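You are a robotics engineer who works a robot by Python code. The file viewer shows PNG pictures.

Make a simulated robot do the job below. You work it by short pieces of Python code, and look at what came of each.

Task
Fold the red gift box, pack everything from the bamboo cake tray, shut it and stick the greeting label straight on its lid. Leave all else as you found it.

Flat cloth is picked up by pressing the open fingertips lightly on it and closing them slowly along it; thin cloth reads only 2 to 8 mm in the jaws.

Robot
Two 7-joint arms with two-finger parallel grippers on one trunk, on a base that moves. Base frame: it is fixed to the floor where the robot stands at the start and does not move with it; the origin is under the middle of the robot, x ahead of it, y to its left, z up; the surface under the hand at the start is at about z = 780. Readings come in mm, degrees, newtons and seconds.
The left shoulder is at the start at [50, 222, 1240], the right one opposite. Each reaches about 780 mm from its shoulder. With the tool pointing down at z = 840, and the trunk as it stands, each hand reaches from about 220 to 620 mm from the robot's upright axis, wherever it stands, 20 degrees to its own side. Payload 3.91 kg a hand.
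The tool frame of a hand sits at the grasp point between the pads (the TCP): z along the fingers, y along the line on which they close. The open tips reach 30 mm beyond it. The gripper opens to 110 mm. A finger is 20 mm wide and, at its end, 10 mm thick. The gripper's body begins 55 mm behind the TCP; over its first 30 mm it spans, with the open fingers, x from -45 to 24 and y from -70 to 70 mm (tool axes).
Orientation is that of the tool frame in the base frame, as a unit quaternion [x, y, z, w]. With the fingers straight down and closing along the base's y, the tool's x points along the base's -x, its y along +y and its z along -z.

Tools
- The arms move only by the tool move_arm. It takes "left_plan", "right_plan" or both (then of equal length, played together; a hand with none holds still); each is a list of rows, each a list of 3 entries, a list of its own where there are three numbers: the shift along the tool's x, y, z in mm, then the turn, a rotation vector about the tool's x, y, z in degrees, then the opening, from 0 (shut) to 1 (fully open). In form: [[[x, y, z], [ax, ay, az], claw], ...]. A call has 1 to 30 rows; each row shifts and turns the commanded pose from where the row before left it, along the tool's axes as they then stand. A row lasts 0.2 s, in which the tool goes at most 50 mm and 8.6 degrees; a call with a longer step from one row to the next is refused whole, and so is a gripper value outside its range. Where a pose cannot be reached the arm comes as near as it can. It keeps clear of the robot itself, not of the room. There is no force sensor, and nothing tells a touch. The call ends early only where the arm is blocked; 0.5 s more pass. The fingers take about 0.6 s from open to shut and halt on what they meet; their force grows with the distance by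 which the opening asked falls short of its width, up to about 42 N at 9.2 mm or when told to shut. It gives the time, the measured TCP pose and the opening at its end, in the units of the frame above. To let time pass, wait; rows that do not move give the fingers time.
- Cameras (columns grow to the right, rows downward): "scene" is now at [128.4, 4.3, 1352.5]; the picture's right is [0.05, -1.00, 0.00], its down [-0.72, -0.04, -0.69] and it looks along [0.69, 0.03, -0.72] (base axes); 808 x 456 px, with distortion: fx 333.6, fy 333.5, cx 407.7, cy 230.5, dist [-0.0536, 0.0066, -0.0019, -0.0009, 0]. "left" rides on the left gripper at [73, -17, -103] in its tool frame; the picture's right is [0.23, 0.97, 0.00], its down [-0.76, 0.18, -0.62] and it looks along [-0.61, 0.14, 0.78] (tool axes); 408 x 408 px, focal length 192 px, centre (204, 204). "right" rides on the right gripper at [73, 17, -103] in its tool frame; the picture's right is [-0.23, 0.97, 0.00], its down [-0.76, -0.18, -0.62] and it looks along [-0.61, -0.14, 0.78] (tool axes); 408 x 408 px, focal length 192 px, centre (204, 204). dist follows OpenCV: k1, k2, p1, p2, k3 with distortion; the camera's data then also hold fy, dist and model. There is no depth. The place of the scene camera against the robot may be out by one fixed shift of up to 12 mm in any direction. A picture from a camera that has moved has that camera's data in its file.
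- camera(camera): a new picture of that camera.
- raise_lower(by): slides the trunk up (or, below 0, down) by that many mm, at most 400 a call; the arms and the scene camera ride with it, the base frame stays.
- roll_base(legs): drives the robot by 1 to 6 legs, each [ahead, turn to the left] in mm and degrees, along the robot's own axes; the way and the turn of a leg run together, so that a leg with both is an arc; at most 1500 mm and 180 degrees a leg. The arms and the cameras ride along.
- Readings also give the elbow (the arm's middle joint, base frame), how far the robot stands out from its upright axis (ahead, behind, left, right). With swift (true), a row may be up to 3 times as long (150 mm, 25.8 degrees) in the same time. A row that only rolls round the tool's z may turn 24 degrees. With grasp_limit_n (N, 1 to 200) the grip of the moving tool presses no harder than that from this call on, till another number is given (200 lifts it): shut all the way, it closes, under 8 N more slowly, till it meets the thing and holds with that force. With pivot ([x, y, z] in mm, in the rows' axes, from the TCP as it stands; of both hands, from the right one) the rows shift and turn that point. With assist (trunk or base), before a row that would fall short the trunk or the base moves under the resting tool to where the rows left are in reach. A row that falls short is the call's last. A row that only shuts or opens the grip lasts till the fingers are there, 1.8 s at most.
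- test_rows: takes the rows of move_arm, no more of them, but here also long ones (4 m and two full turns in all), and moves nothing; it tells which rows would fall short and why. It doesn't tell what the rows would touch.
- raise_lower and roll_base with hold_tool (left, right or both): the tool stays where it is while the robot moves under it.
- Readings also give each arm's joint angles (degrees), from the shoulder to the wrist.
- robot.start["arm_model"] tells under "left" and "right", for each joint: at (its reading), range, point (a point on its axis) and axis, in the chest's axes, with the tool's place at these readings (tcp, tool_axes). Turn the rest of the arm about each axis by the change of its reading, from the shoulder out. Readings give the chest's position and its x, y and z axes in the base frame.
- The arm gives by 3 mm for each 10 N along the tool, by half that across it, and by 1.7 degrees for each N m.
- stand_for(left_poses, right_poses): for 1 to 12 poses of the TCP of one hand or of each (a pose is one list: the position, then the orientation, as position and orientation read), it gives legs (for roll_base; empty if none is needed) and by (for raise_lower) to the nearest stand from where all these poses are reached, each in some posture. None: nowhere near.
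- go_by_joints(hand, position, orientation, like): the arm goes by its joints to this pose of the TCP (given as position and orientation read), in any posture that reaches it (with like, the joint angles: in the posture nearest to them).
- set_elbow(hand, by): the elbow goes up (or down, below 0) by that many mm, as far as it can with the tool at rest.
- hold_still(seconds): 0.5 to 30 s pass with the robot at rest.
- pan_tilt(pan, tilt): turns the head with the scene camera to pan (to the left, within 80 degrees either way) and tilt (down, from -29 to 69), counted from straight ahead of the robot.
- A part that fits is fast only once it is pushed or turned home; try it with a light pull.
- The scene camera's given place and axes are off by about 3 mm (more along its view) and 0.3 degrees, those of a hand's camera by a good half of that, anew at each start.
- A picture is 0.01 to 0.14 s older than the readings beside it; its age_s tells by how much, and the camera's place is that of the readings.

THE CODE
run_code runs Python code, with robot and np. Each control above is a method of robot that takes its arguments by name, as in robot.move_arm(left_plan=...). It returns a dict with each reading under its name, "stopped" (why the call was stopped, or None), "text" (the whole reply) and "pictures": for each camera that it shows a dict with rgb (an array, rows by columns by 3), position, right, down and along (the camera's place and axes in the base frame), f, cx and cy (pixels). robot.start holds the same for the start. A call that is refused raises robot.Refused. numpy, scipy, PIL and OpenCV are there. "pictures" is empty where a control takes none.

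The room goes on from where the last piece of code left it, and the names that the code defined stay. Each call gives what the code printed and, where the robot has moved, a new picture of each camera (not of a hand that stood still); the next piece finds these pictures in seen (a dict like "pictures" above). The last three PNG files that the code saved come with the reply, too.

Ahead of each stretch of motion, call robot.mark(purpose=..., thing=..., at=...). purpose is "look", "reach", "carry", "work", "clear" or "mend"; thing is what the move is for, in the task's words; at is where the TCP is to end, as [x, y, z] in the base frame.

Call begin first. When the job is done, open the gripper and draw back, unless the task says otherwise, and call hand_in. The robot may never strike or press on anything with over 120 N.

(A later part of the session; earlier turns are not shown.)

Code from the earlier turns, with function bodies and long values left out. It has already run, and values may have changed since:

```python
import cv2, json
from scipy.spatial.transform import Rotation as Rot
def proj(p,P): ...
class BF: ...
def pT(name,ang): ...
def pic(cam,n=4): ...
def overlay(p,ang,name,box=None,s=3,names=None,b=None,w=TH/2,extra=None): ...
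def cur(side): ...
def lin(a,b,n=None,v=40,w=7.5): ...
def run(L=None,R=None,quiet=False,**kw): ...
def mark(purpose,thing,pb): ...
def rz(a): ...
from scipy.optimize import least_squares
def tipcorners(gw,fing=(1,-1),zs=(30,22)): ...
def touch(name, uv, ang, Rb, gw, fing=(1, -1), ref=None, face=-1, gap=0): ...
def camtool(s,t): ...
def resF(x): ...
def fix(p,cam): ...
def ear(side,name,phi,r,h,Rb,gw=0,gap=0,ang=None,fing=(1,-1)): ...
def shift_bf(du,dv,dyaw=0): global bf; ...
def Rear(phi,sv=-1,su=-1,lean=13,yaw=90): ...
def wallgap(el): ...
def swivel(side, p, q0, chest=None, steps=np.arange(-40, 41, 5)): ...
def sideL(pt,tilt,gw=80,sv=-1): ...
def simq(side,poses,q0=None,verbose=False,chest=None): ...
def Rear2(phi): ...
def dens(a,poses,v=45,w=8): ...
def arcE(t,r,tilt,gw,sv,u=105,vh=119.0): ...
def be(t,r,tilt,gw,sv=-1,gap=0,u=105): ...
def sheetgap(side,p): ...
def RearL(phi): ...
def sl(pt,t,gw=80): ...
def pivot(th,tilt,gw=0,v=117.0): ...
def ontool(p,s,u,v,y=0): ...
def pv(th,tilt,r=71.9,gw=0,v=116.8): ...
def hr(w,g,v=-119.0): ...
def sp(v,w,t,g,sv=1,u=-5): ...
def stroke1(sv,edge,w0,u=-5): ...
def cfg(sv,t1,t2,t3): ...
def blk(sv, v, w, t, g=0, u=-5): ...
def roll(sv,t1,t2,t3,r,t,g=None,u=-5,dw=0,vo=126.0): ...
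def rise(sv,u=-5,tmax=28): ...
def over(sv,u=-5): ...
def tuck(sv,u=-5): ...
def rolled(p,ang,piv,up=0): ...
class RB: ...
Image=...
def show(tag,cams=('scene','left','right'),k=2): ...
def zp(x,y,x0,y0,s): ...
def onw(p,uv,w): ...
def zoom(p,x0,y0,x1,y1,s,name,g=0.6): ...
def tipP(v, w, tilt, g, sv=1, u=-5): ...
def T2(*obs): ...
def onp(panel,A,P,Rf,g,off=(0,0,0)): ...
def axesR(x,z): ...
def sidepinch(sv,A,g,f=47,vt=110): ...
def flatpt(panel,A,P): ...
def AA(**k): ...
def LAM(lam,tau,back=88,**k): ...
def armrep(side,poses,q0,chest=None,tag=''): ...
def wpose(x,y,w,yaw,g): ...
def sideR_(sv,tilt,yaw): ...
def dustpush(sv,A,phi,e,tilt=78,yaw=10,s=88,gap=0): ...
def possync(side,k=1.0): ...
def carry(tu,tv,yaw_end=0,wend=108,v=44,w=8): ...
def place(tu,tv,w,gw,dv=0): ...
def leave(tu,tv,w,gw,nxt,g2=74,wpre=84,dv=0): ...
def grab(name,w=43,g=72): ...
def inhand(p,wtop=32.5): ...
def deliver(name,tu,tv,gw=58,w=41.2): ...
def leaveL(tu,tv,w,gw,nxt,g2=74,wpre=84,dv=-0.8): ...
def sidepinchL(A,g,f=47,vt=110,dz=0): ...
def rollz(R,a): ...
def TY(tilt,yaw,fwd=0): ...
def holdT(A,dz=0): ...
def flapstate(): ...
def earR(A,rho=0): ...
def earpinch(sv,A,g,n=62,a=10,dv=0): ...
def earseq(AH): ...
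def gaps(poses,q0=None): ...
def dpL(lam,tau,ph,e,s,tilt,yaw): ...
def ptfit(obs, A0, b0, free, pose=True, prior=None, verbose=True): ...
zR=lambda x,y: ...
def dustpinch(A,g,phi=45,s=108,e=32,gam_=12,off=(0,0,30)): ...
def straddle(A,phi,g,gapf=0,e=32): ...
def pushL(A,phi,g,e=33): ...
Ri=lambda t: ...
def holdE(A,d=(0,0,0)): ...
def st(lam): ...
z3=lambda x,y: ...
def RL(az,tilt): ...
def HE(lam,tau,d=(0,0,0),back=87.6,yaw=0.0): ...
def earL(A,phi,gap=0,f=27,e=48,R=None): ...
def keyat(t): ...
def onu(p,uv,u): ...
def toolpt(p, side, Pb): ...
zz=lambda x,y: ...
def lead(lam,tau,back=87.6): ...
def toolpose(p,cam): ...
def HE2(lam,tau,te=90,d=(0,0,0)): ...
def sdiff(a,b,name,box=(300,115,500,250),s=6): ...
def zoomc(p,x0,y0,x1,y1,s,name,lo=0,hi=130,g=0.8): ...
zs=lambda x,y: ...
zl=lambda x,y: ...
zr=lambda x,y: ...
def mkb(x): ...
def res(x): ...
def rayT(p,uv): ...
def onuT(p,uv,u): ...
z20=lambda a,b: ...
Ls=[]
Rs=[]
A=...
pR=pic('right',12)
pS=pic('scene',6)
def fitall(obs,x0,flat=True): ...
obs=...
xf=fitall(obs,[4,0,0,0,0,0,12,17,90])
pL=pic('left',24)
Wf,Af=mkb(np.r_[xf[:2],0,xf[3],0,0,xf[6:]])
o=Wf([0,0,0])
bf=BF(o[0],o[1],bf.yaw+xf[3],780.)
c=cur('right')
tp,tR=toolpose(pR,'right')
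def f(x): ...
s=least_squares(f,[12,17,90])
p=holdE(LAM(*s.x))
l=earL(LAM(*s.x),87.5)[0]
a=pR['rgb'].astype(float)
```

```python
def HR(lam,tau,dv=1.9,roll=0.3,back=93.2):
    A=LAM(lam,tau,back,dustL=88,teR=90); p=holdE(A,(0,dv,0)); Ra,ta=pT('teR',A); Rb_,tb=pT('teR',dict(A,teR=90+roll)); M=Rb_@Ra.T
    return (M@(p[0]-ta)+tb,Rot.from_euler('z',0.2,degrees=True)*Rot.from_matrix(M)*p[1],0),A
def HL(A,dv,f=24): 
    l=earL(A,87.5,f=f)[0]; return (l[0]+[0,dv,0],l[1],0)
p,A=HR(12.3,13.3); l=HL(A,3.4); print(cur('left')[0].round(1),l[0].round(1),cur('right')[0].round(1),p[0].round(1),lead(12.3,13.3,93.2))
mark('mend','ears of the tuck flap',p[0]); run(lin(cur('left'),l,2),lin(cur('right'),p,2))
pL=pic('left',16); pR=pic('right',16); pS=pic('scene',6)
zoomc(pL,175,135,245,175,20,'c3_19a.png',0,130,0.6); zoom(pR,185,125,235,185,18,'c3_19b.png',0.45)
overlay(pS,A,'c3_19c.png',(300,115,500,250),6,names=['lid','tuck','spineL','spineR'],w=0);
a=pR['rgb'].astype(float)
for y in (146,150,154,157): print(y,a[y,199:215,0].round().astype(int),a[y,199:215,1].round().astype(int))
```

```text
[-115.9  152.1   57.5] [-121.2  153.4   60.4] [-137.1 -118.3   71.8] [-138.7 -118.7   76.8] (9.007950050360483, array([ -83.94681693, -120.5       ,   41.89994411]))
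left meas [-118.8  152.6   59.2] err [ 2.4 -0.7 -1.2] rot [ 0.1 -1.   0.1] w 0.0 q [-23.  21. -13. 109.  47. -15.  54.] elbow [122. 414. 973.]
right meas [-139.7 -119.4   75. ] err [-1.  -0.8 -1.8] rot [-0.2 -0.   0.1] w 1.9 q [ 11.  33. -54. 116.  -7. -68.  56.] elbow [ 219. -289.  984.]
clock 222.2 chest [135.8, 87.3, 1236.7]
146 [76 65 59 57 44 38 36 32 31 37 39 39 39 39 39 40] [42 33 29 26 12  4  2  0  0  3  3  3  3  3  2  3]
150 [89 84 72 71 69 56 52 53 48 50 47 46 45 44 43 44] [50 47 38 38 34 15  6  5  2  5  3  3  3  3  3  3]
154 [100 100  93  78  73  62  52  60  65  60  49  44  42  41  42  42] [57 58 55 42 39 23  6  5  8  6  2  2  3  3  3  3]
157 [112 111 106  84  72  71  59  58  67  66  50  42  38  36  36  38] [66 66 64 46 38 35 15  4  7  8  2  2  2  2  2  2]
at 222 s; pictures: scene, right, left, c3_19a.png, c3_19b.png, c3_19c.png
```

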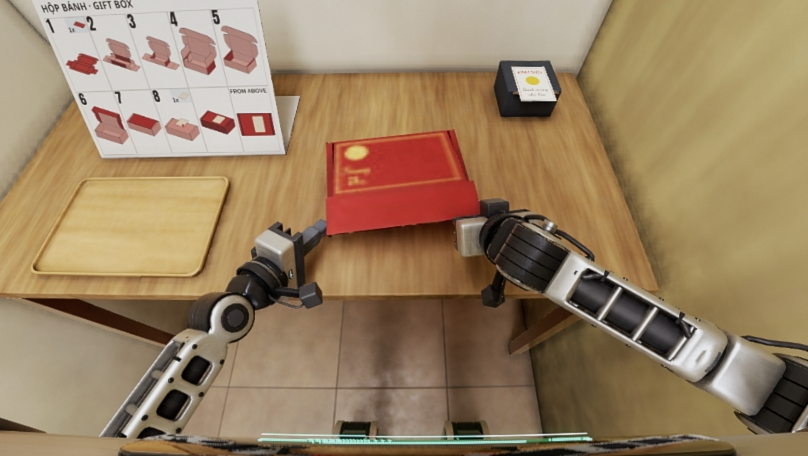

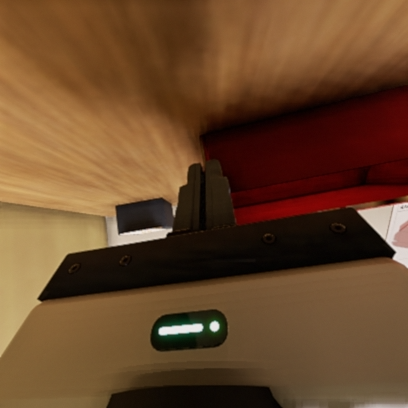

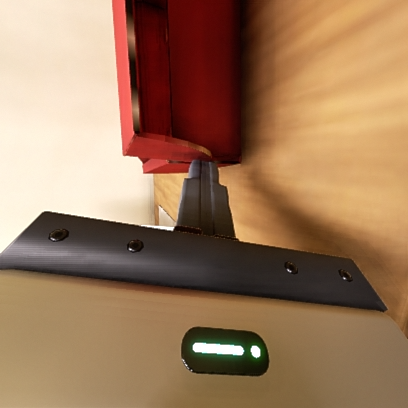

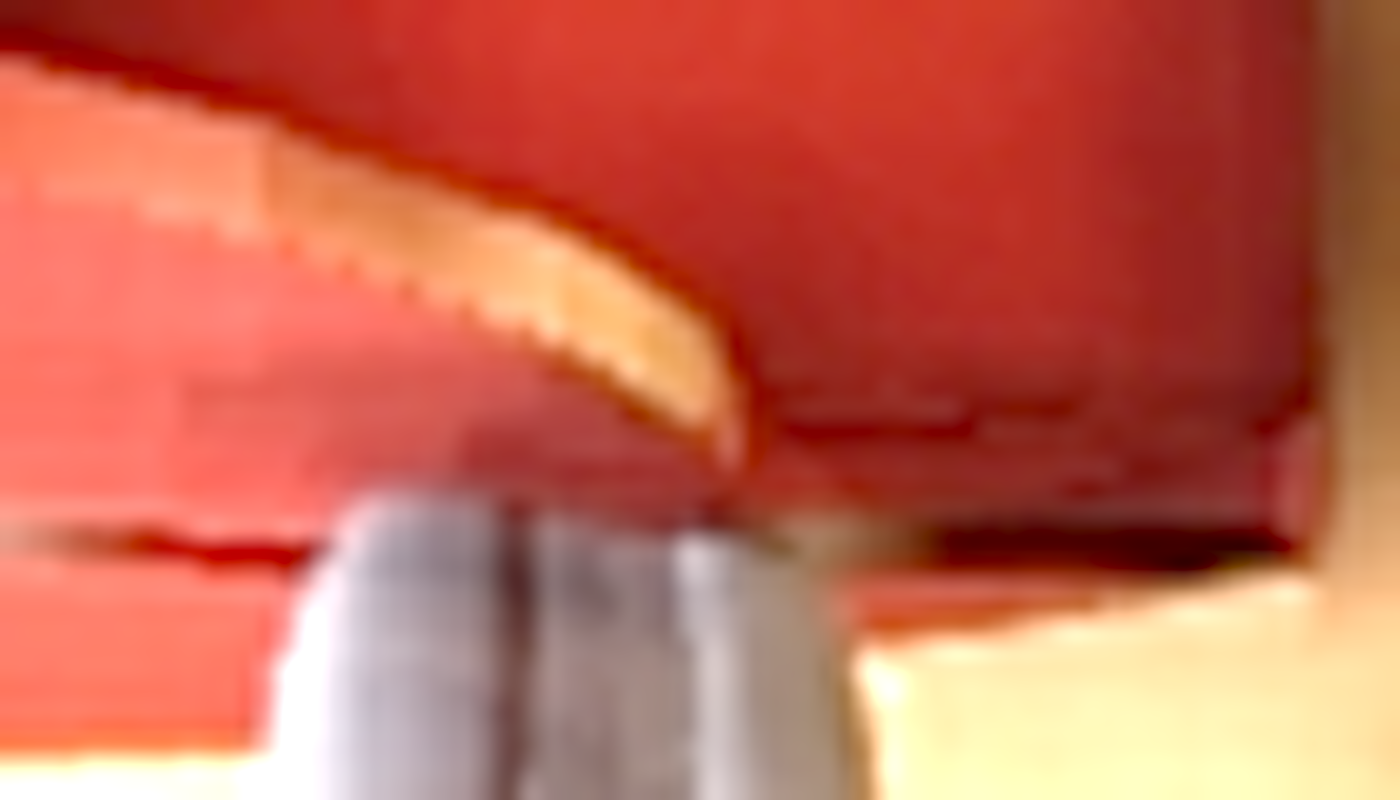

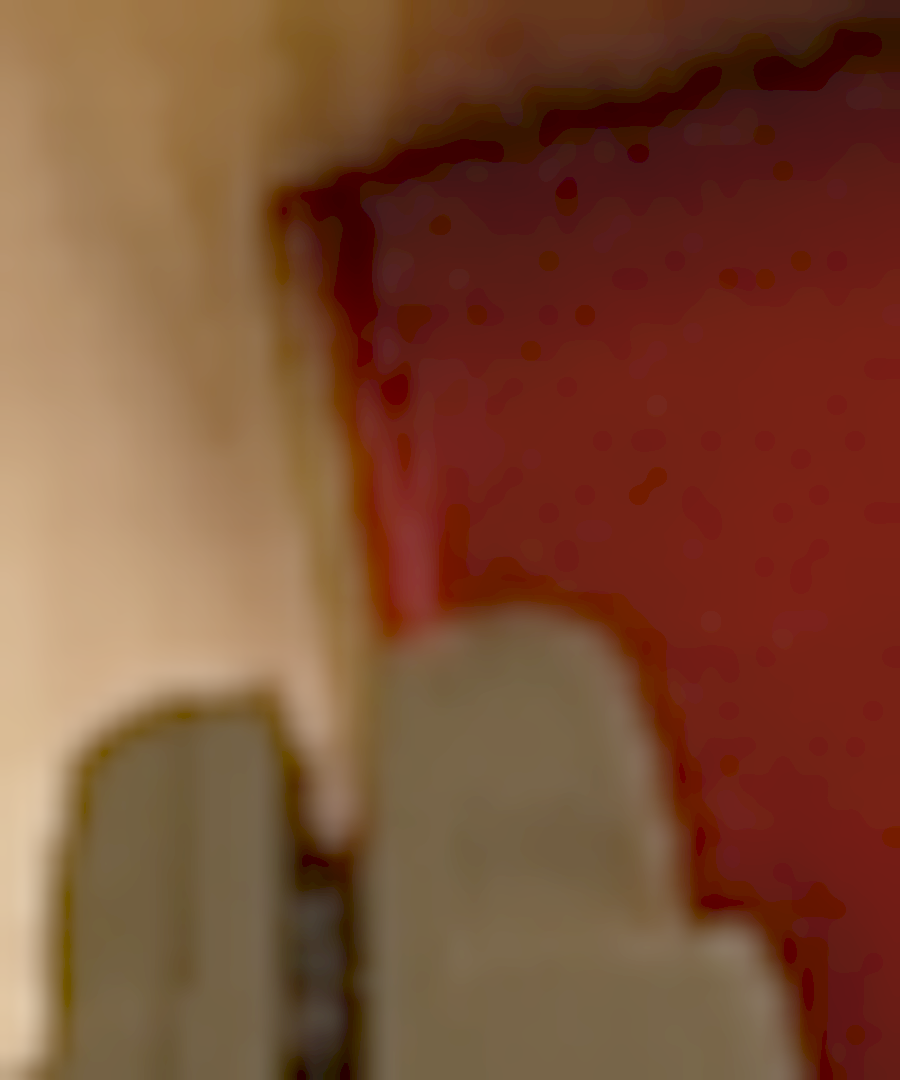

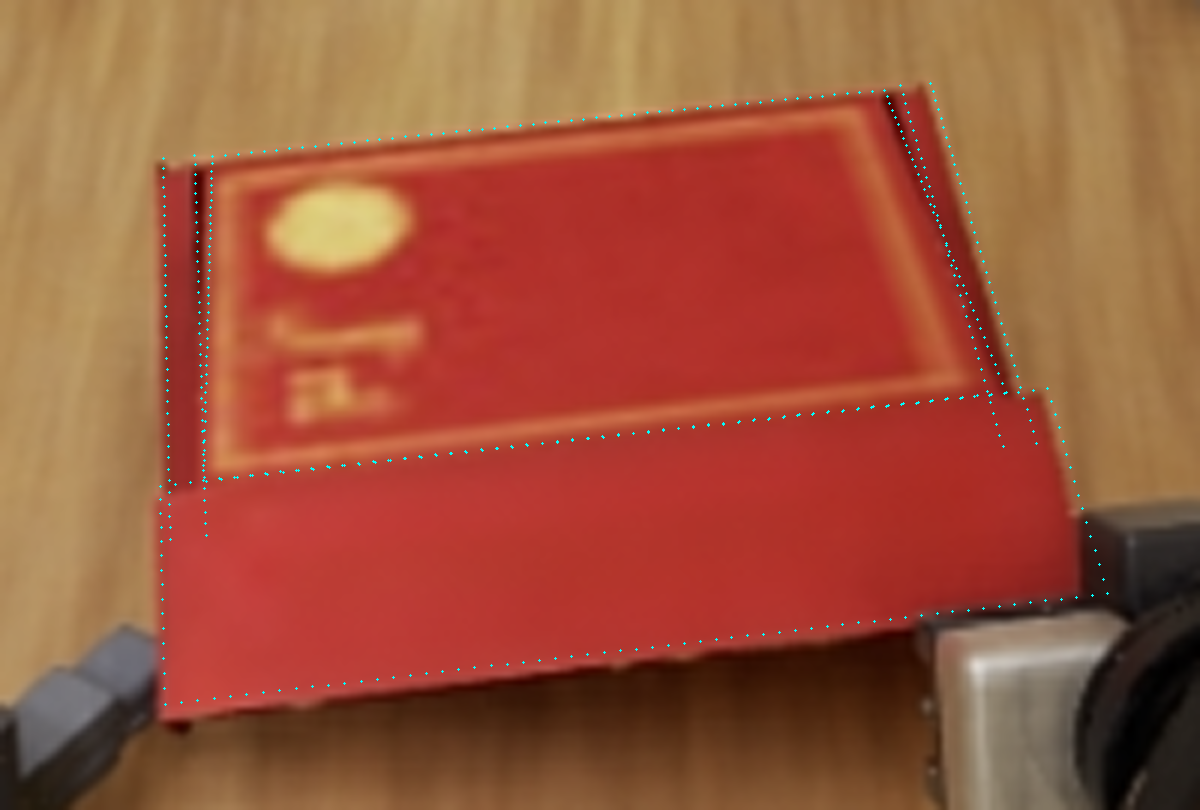

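```python
tp,tR=toolpose(pR,'right'); print(tp.round(1))
for nm,xy,u in (('wall in',(202.8,146),-78),('wall in',(203.8,150),-78),('wall in',(204.0,154),-78),('wall in',(204.8,157),-78),('corner',(208.8,154),-80.5),('corner',(209.1,157),-81)):
    P=onu(pR,np.array(xy)-[0.4,0],u); print(nm,P.round(1),tR.inv().apply(P-tp).round(1))
for nm,xy,u in (('wall in',(830,512),-78),('wall out',(860,570),-78),('wall in',(100,522),-78),('corner',(830,428),-80.5),('tip out',(735,472),-85),('v out',(690,435),-99),('v in',(700,330),-99),('v2 out',(265,238),-128),('v2 in',(265,122),-128)):
    print(nm,onu(pL,z20(*xy),u).round(1))
a=pL['rgb'].astype(float)
for x in (216,219,222): print(x,a[150:166,x,0].round().astype(int),a[150:166,x,1].round().astype(int))
```

```text
[-139.6 -121.1   76.8]
wall in [ -78.  -123.8   14.3] [-1.  -3.  87.8]
wall in [ -78.  -123.4   18.8] [-4.1 -2.7 84.5]
wall in [ -78.  -123.9   23.1] [-7.1 -3.1 81.4]
wall in [ -78.  -123.6   26.4] [-9.4 -2.8 79. ]
corner [ -80.5 -118.9   25.2] [-6.8  1.9 78.2]
corner [ -81.  -119.1   28.6] [-8.7  1.7 75.4]
wall in [-78.  124.   26.3]
wall out [-78.  126.5  24.8]
wall in [-78.  125.3  60.4]
corner [-80.5 120.7  27.6]
tip out [-85.  123.3  34.6]
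v out [-99.  123.9  43.5]
v in [-99. 120.  43.]
v2 out [-128.   123.2   71. ]
v2 in [-128.   120.    70.9]
216 [63 60 56 54 51 50 42 48 58 61 60 64 59 62 75 81] [ 6  6  6  6  5  6  0  3  6  9 18 35 34 31 36 42]
219 [68 66 61 58 56 51 43 48 53 52 49 45 44 59 91 95] [ 7  8  6  6  8  6  1  4  6  6 10 16 15 14 26 22]
222 [71 69 62 55 50 50 40 45 49 47 41 25 24 47 90 90] [ 7  8  6  5  4  7  0  4  6  6  8  1  0  4 26 21]
at 222 s; pictures: none, as the robot has not moved
```

```python
x0,y0,x1,y1,s_=140,100,200,180,12
im=cv2.resize((255*(pL['rgb'][y0:y1,x0:x1]/255)**0.5).astype('uint8'),None,fx=s_,fy=s_,interpolation=cv2.INTER_CUBIC)
def dots(P,col):
    for a in (proj(pL,bf.W(np.array(P)))-[x0,y0]+0.5)*s_-0.5: cv2.circle(im,(int(a[0]),int(a[1])),1,col,-1)
for fr,col in ((85.5,(0,255,255)),(90,(0,255,0))):
    dots([flatpt('front',dict(A,front=fr),[-143,v,0]) for v in np.arange(60,119,3)],col)
dots([[u,125.65+1.2,71] for u in np.arange(-78,78,4)]+[[-78,126.85,w] for w in np.arange(40,71,2)]+[[-74,v,71] for v in np.arange(118,127,1)],(255,255,0))
Image.fromarray(im).save('c3_20a.png')
```

```text
at 222 s; pictures: c3_20a.png
```

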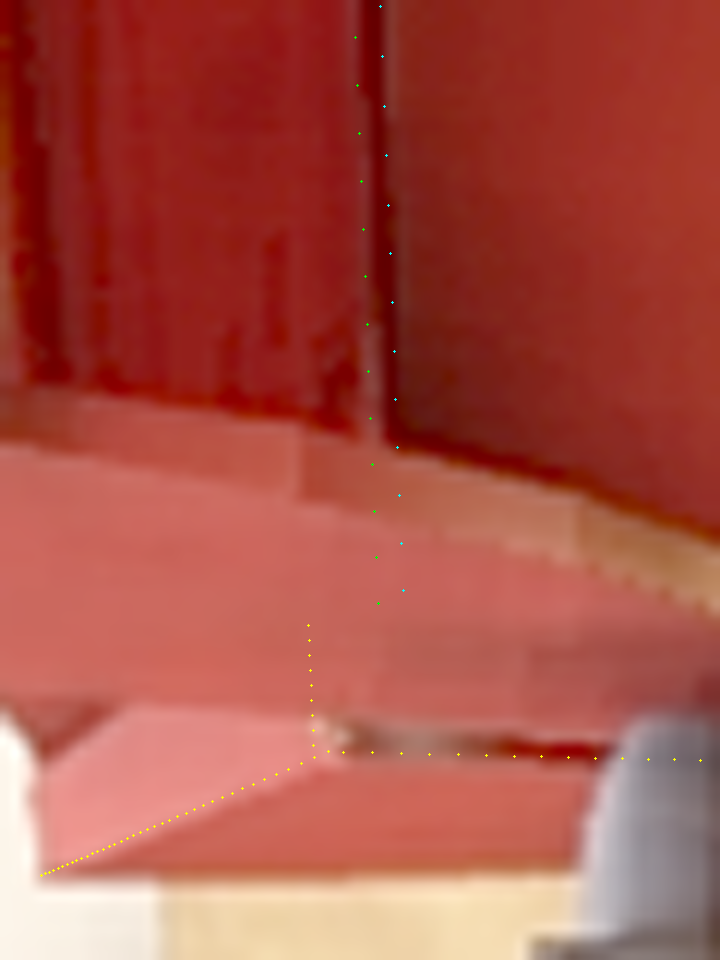

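```python
Ls=[];Rs=[]
for lam,tau in ((12.3,13.6),(12.1,16),(11.8,19)):
    p,A=HR(lam,tau,dv=1.5,roll=-0.1); Rs.append(p); Ls.append(HL(A,4.6)); print(lead(lam,tau,93.2))
pS2=pS
mark('work','ears of the tuck flap',Rs[-1][0]); run(Ls,Rs)
def look(tag):
    global pL,pR,pS
    pL=pic('left',16); pR=pic('right',16); pS=pic('scene',6)
    zoomc(pL,175,135,245,175,20,tag+'a.png',0,130,0.6); zoom(pR,185,125,235,185,18,tag+'b.png',0.45)
    a=pR['rgb'].astype(float)
    for y in (146,150,154,157): print(y,a[y,199:215,0].round().astype(int),a[y,199:215,1].round().astype(int))
look('c3_21'); sdiff(pS,pS2,'c3_21c.png')
```

```text
(8.844056140052087, array([ -83.62954689, -120.5       ,   41.87855668]))
(7.495618096467456, array([ -80.99174048, -120.5       ,   41.22889715]))
(5.785790563963961, array([ -77.66415597, -120.5       ,   40.46039851]))
left meas [-114.9  151.1   56.6] err [ 1.3 -3.5 -0.3] rot [ 0.1 -1.   0. ] w 0.0 q [-22.  22. -13. 107.  48. -14.  54.] elbow [126. 414. 969.]
right meas [-136.2 -120.7   69.7] err [-0.3 -1.5  0.4] rot [-0.2  0.4  0. ] w 1.9 q [  9.  33. -55. 114. -16. -62.  61.] elbow [ 208. -293.  983.]
clock 223.2 chest [135.3, 87.6, 1237.0]
146 [88 84 72 67 61 52 54 52 44 43 42 41 41 39 39 40] [50 47 38 34 25 10  6  5  1  3  3  3  3  3  3  3]
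150 [108 105  91  84  81  64  54  62  63  54  43  37  34  35  36  37] [65 63 53 47 46 23  5  6  7  4  1  1  1  1  2  2]
154 [131 130 122  88  71  71  59  57  66  66  52  40  36  36  36  37] [82 82 78 50 37 35 16  4  6  8  2  0  1  2  2  3]
157 [142 139 135 114  84  71  63  58  64  67  61  45  36  33  32  33] [91 89 88 73 47 35 21  7  5  7  6  1  0  1  2  2]
at 223 s; pictures: scene, right, left, c3_21a.png, c3_21b.png, c3_21c.png
```

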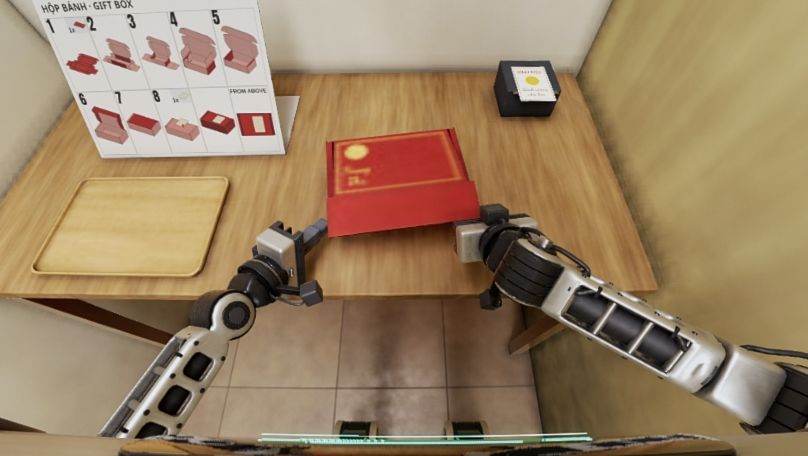

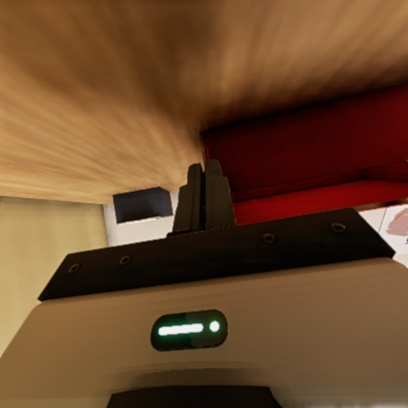

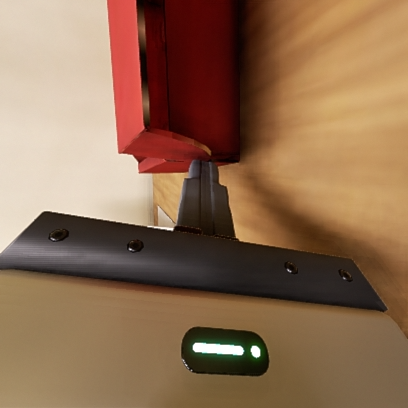

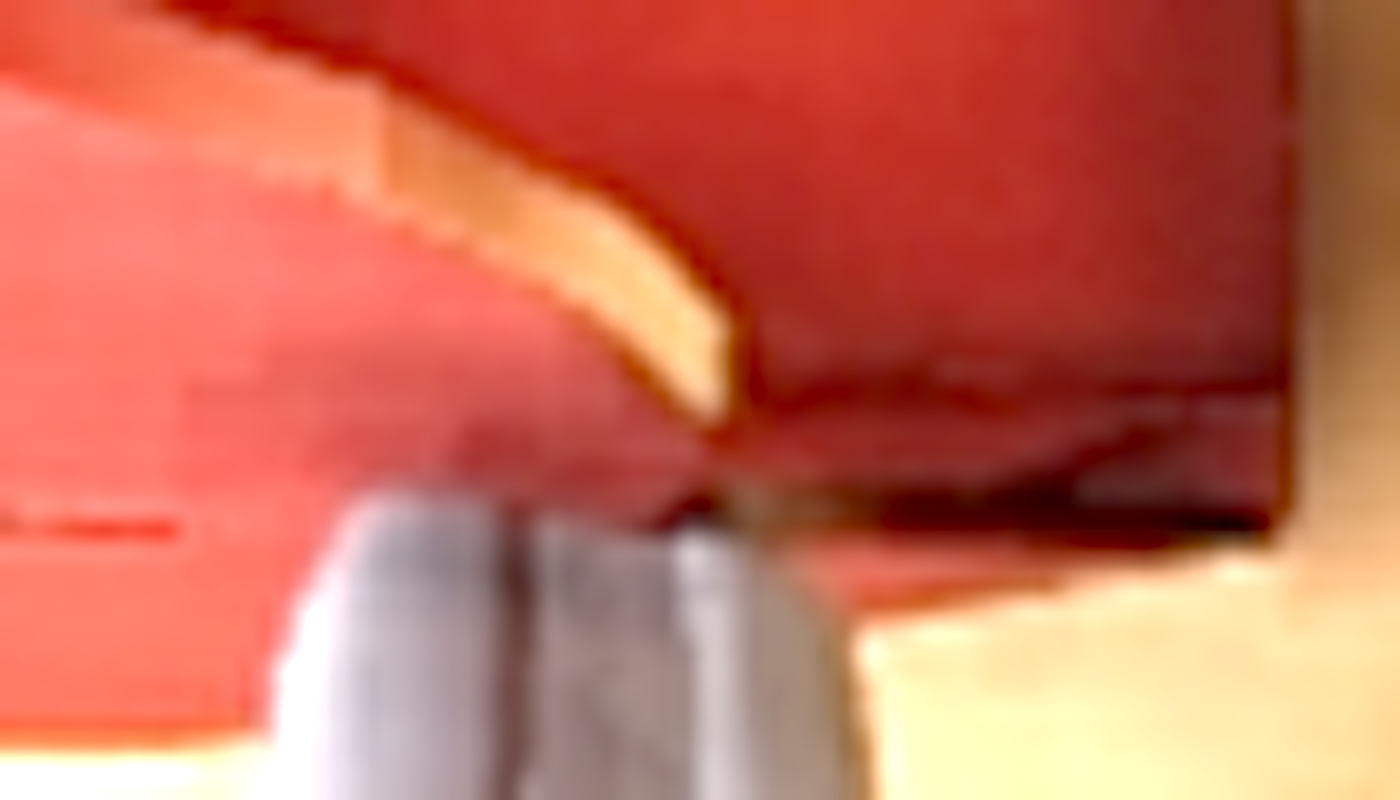

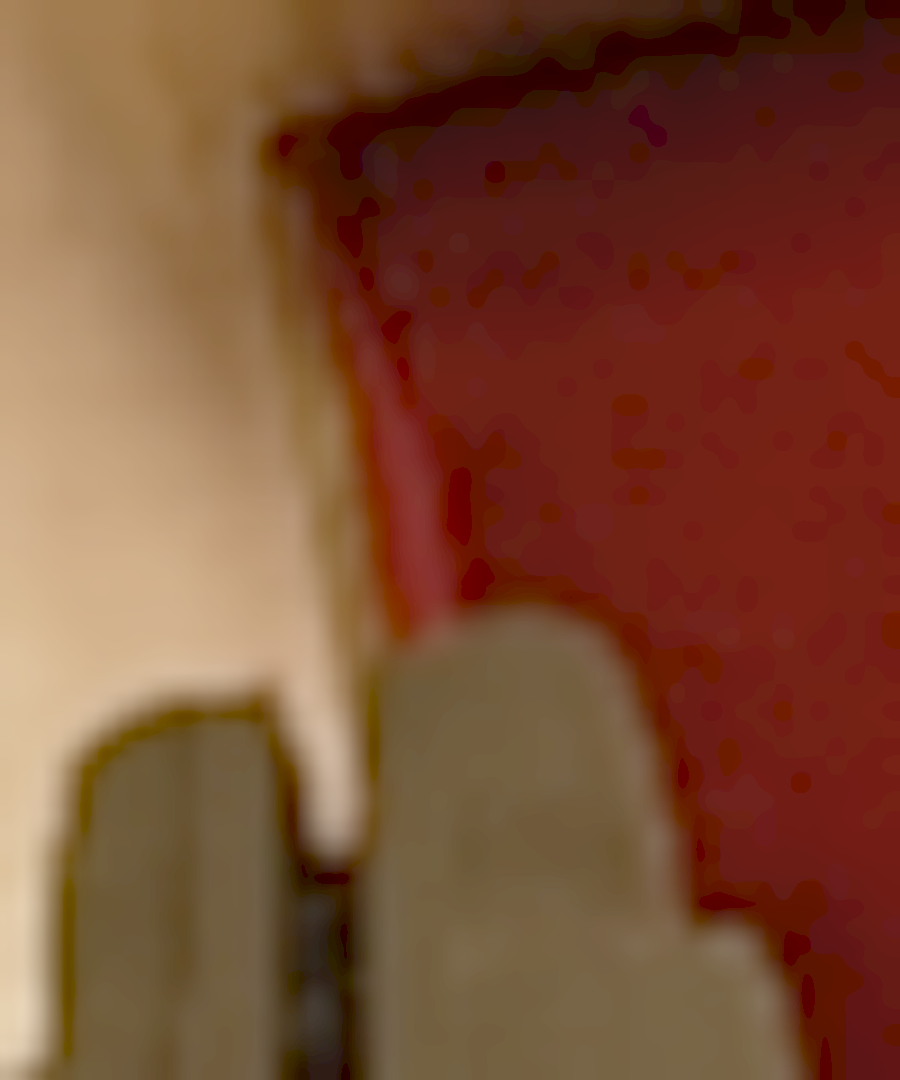

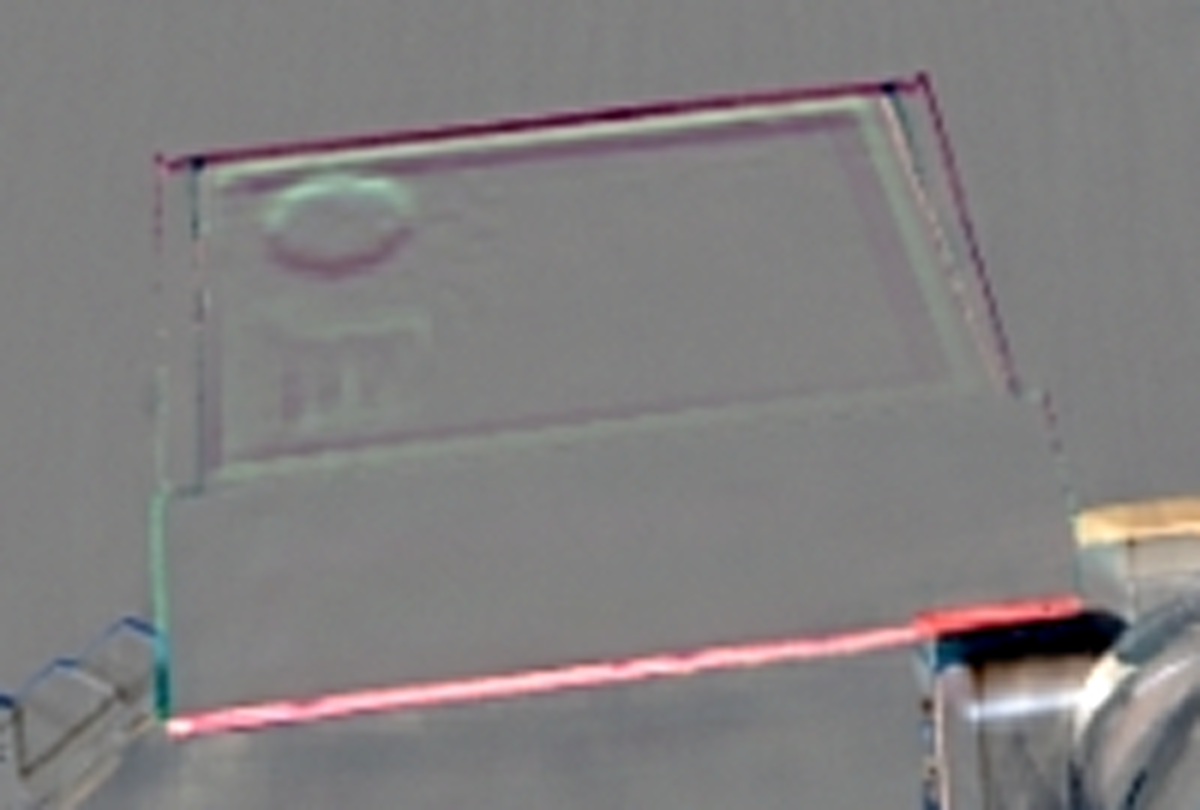

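```python
Ls=[];Rs=[]
for dvl,dvr,ro in ((3.2,1.7,0.3),(1.6,1.9,0.7)):
    p,A=HR(11.8,19,dv=dvr,roll=ro); Rs.append(p); Ls.append(HL(A,dvl))
pS3=pS
mark('work','ears of the tuck flap',Rs[-1][0]); run(Ls,Rs)
look('c3_22'); sdiff(pS,pS2,'c3_22c.png')
```

```text
left meas [-115.1  150.1   55.2] err [ 1.1 -1.5 -1.7] rot [-0.2 -1.   0.5] w 0.0 q [-22.  20. -13. 107.  47. -14.  54.] elbow [122. 411. 967.]
right meas [-137.3 -121.1   70.6] err [-1.5 -2.6  1.3] rot [-0.4 -0.   0.1] w 1.9 q [  9.  34. -55. 114. -16. -61.  61.] elbow [ 206. -295.  984.]
clock 224.0 chest [135.4, 88.0, 1236.9]
146 [75 64 60 51 47 51 48 41 38 36 36 36 36 36 37 38] [41 32 29 16  5  5  4  2  3  2  3  3  3  2  3  3]
150 [97 75 62 63 54 53 62 61 50 40 37 36 36 35 36 37] [58 40 30 30 14  4  6  7  3  1  2  2  2  1  2  2]
154 [126 118  84  67  68  58  57  66  66  53  41  36  35  35  36  36] [79 75 47 33 31 14  3  6  8  3  1  1  2  2  2  2]
157 [133 128 107  77  69  61  55  62  67  60  42  33  30  30  30  32] [84 82 67 42 35 21  6  4  6  6  0  0  1  2  1  2]
at 224 s; pictures: scene, c3_22a.png, c3_22b.png, c3_22c.png
```

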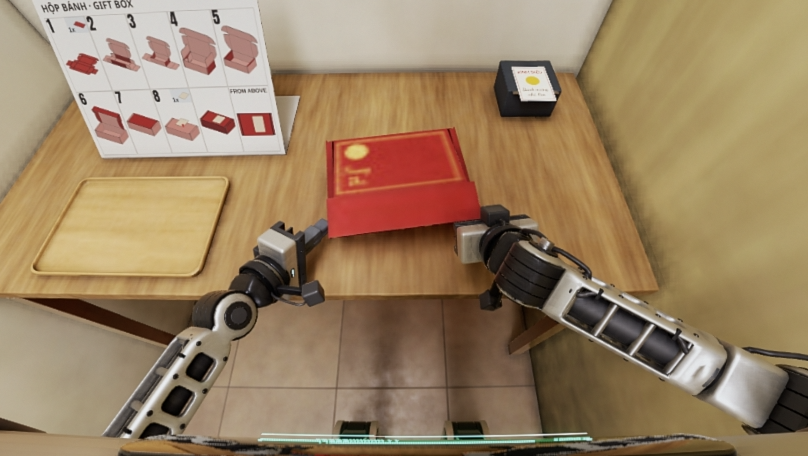

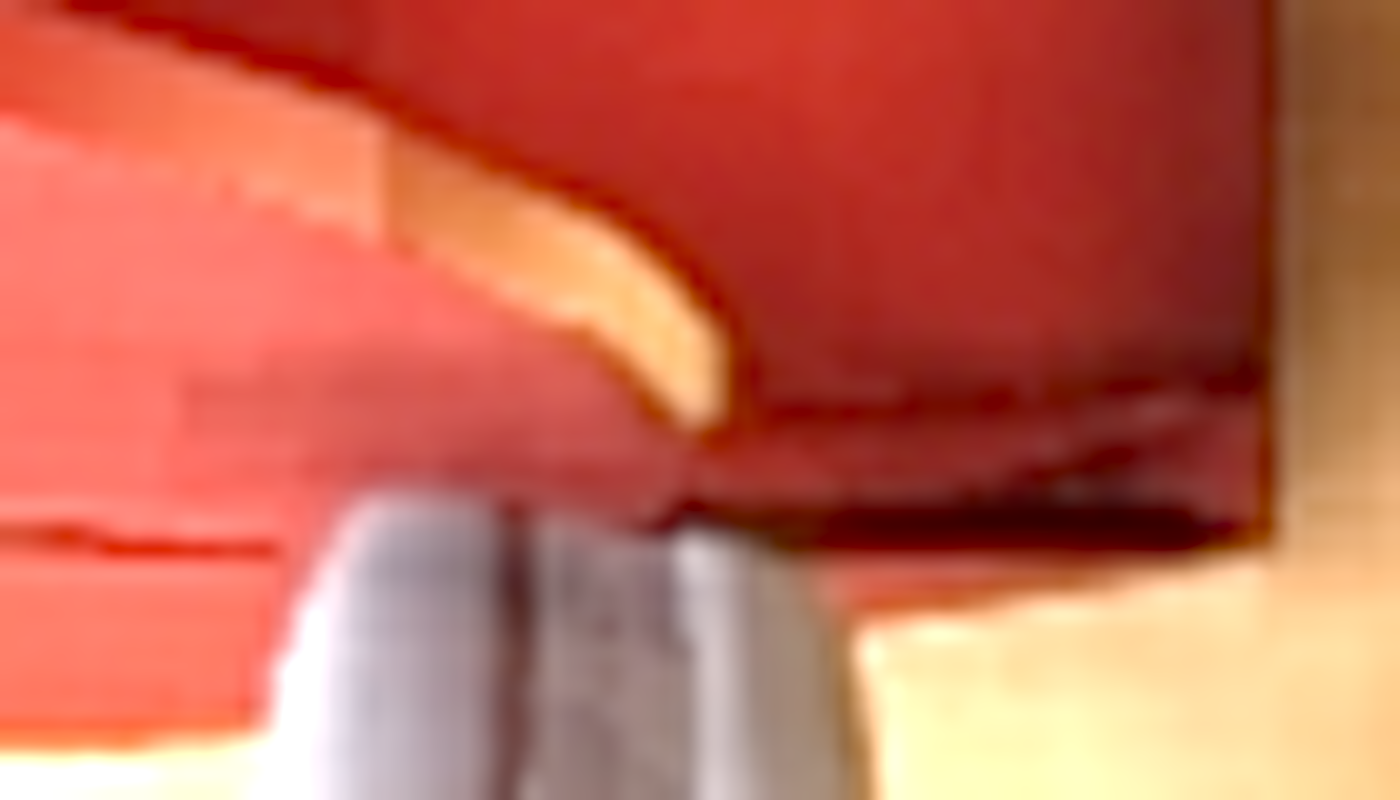

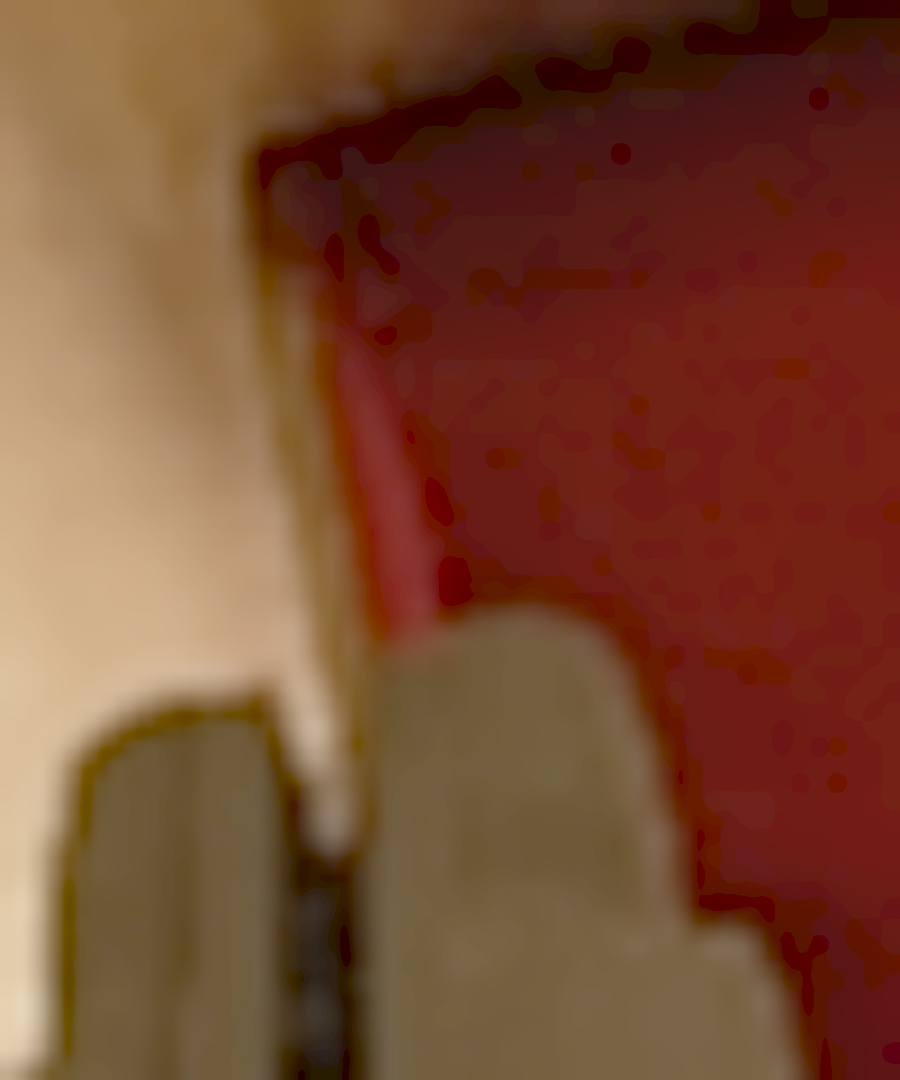

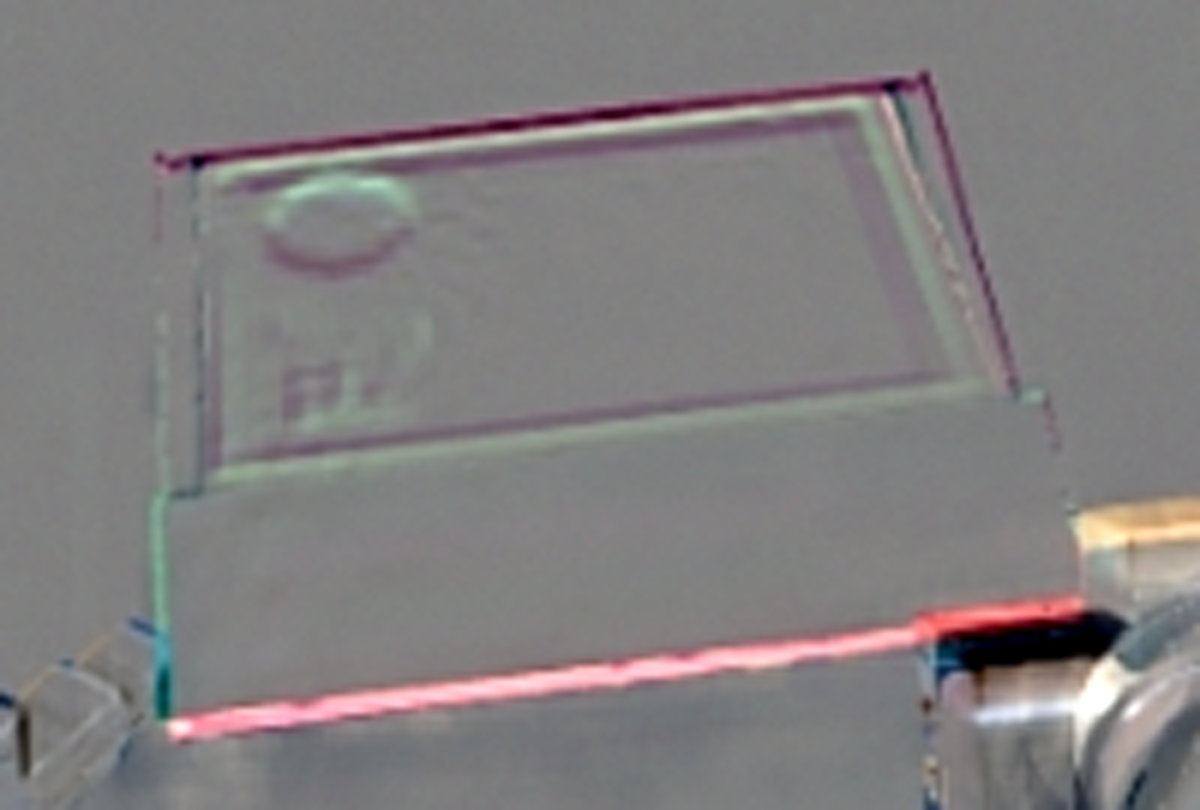

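```python
p,A=HR(12,16.9,dv=1.7,roll=0.5); l=HL(A,1.6)
mark('work','ears of the tuck flap',p[0]); run([l],[p])
look('c3_23'); sdiff(pS,pS2,'c3_23c.png')
```

```text
left meas [-117.3  148.4   56.3] err [ 0.8 -3.1 -1.9] rot [-0.3 -0.9  0.3] w 0.0 q [-22.  20. -13. 108.  47. -15.  54.] elbow [123. 412. 969.]
right meas [-136.  -121.    69.8] err [ 1.  -2.2 -2.3] rot [-0.  -0.1  0.2] w 1.9 q [ 10.  34. -55. 115. -12. -63.  60.] elbow [ 213. -292.  985.]
clock 224.7 chest [134.3, 87.3, 1237.2]
146 [79 69 66 55 48 52 48 42 42 41 41 42 41 41 41 41] [43 36 33 18  5  6  4  2  4  3  3  3  3  2  3  3]
150 [93 74 64 64 55 55 64 62 52 46 43 41 40 40 40 40] [55 40 32 31 14  4  7  7  2  2  2  2  3  3  3  2]
154 [120 113  84  70  72  62  60  69  70  57  46  41  40  40  40  39] [73 70 46 35 34 16  4  7  8  4  1  2  3  3  3  3]
157 [134 129 108  79  68  59  56  66  70  65  48  38  34  33  32  34] [84 81 67 42 32 17  5  5  8  7  1  1  1  2  1  2]
at 225 s; pictures: scene, c3_23a.png, c3_23b.png, c3_23c.png
```

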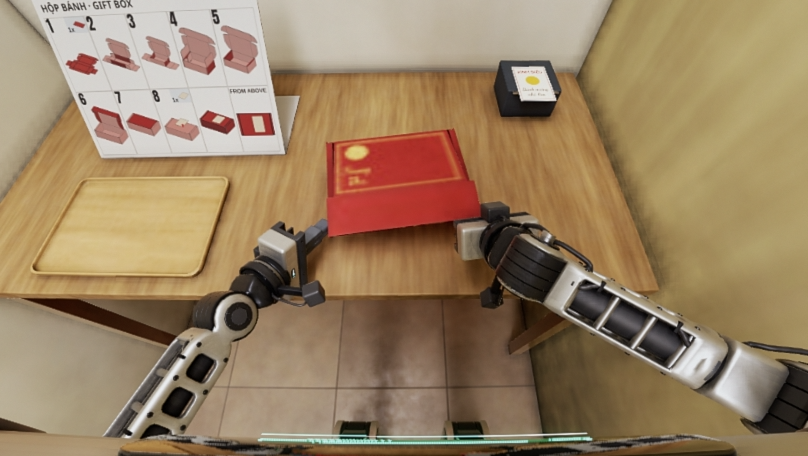

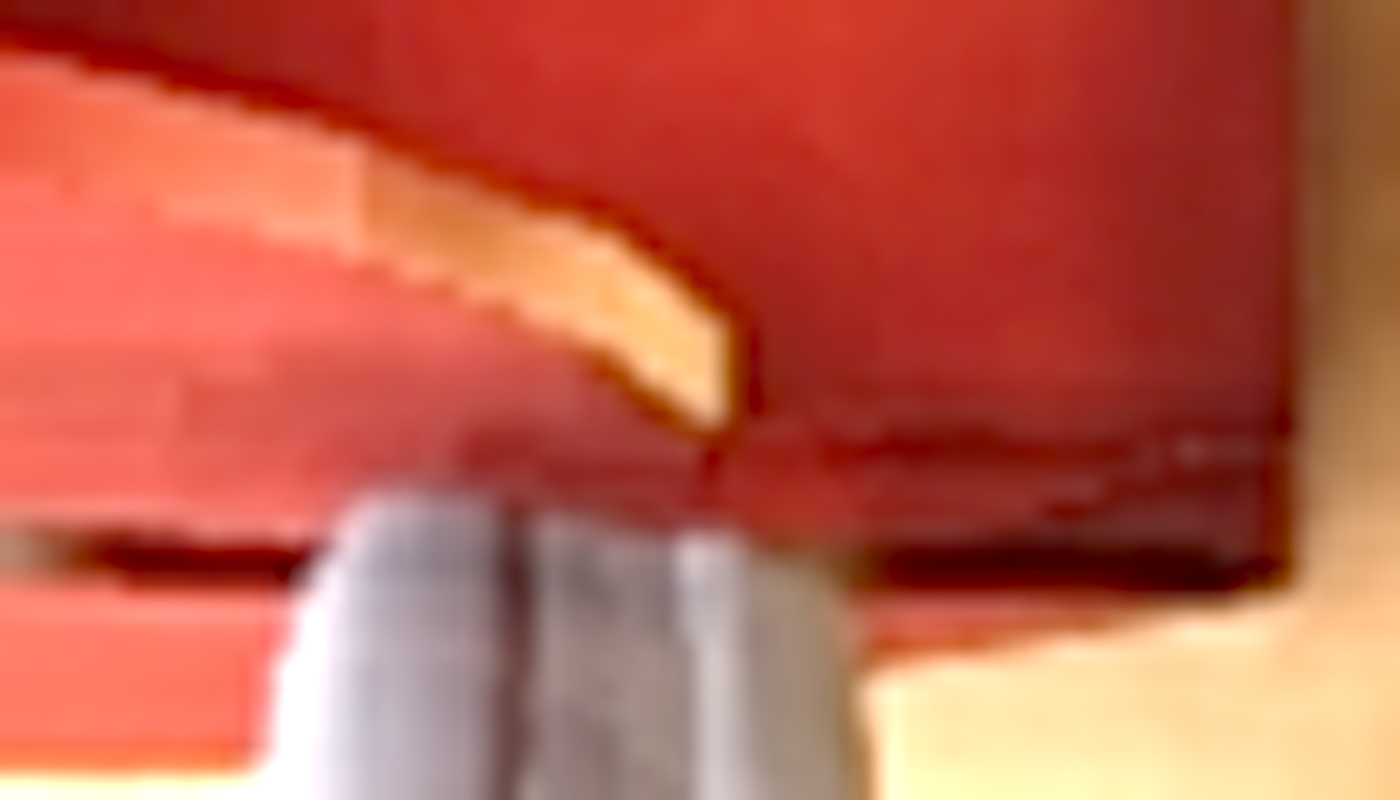

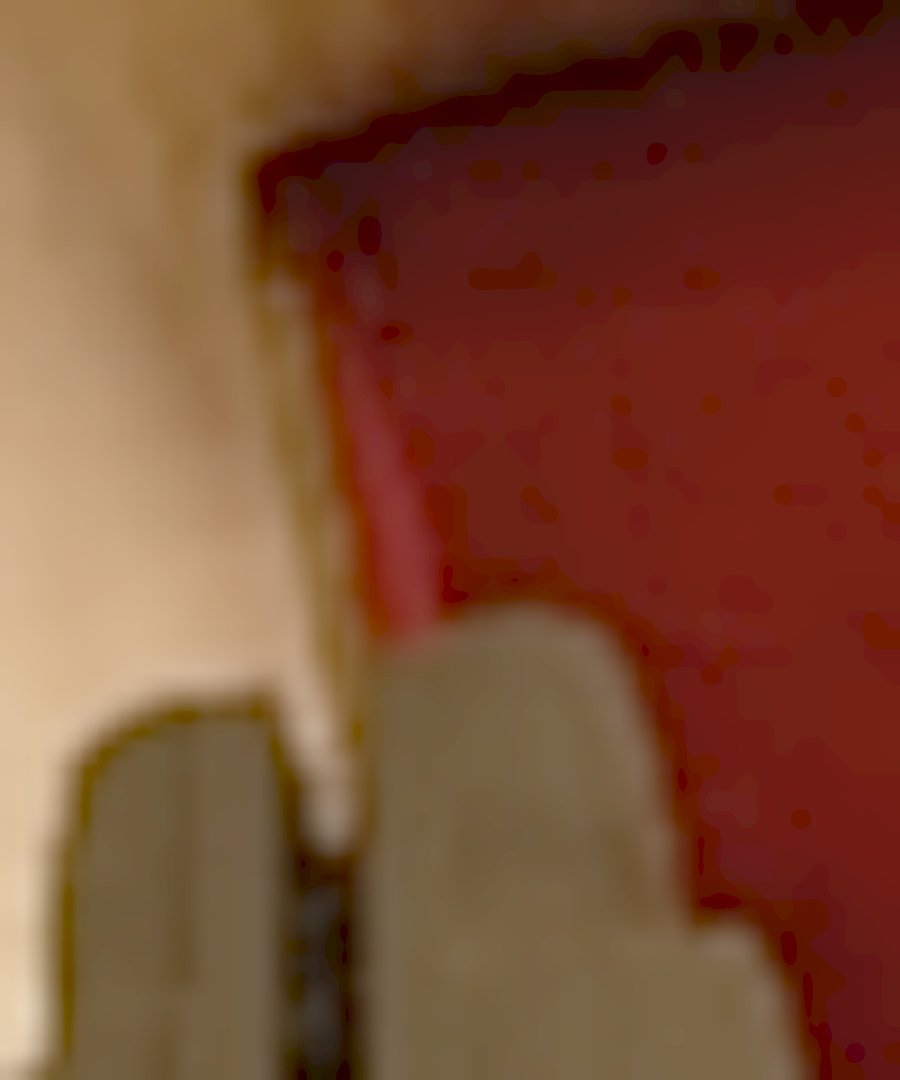

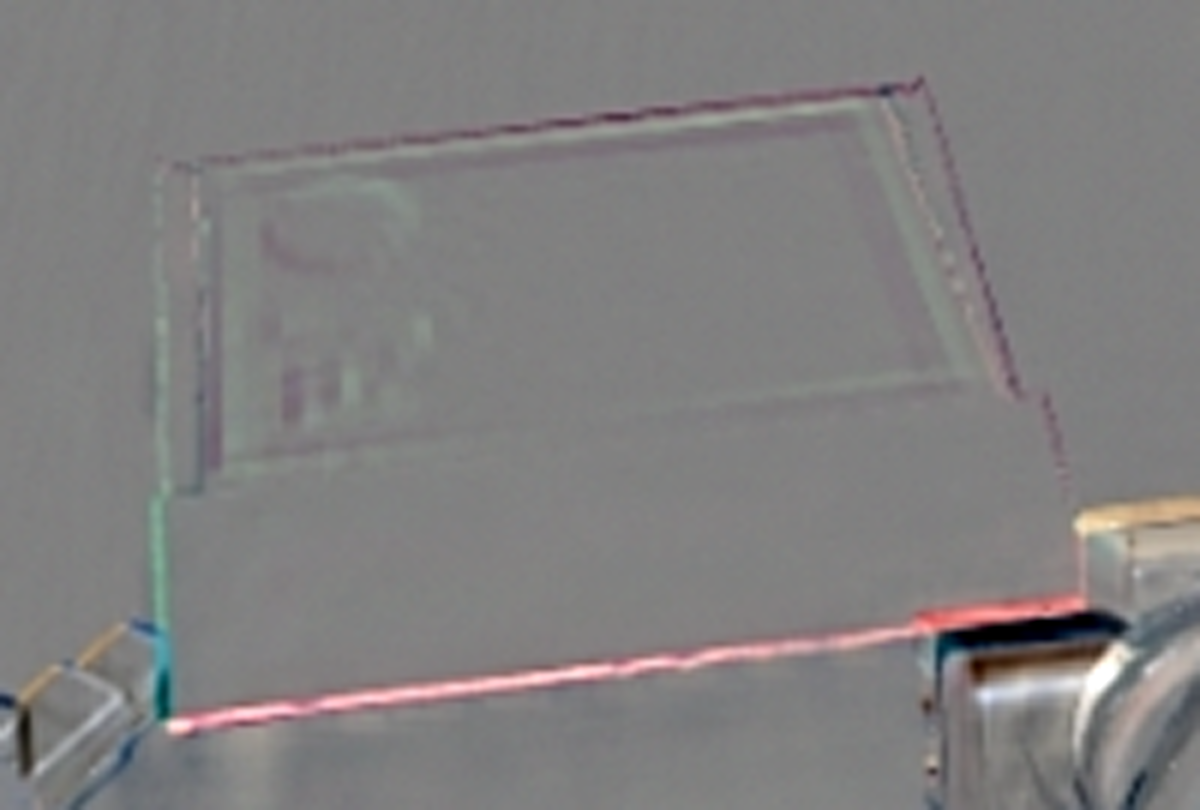

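```python
p,A=HR(12,16.4,dv=1.7,roll=0.5); l=HL(A,-0.4)
mark('work','ears of the tuck flap',p[0]); run([l],[p])
look('c3_24'); 
im=overlay(dict(pL,rgb=(255*(pL['rgb']/255)**0.6).astype('uint8')),dict(A,teL=90),'c3_24c.png',(110,120,250,180),10,names=['sideL','teL'],w=0)
```

```text
left meas [-117.4  147.8   57. ] err [ 1.1 -1.7 -1.3] rot [-0.3 -0.9  0.3] w 0.0 q [-23.  20. -13. 108.  46. -15.  54.] elbow [122. 410. 966.]
right meas [-137.3 -121.4   69.9] err [-0.1 -2.6 -2.7] rot [-0.  -0.2 -0.1] w 1.9 q [ 10.  33. -55. 115. -12. -64.  60.] elbow [ 213. -292.  985.]
clock 225.2 chest [134.2, 87.1, 1237.3]
146 [77 68 63 50 45 48 46 44 42 40 40 41 41 41 41 41] [42 36 31 16  5  5  4  4  4  3  3  3  3  3  3  3]
150 [89 72 64 64 54 53 61 61 51 45 42 41 41 40 40 40] [51 38 32 30 14  4  7  7  3  2  2  3  3  2  2  2]
154 [114 109  83  71  74  61  58  67  67  56  45  40  39  39  39  39] [68 66 45 37 38 17  4  7  8  4  1  2  3  3  3  3]
157 [132 126 107  79  71  62  56  64  69  64  48  38  34  32  32  34] [81 78 65 43 35 21  6  5  7  6  2  0  2  2  1  2]
at 225 s; pictures: scene, c3_24a.png, c3_24b.png, c3_24c.png
```

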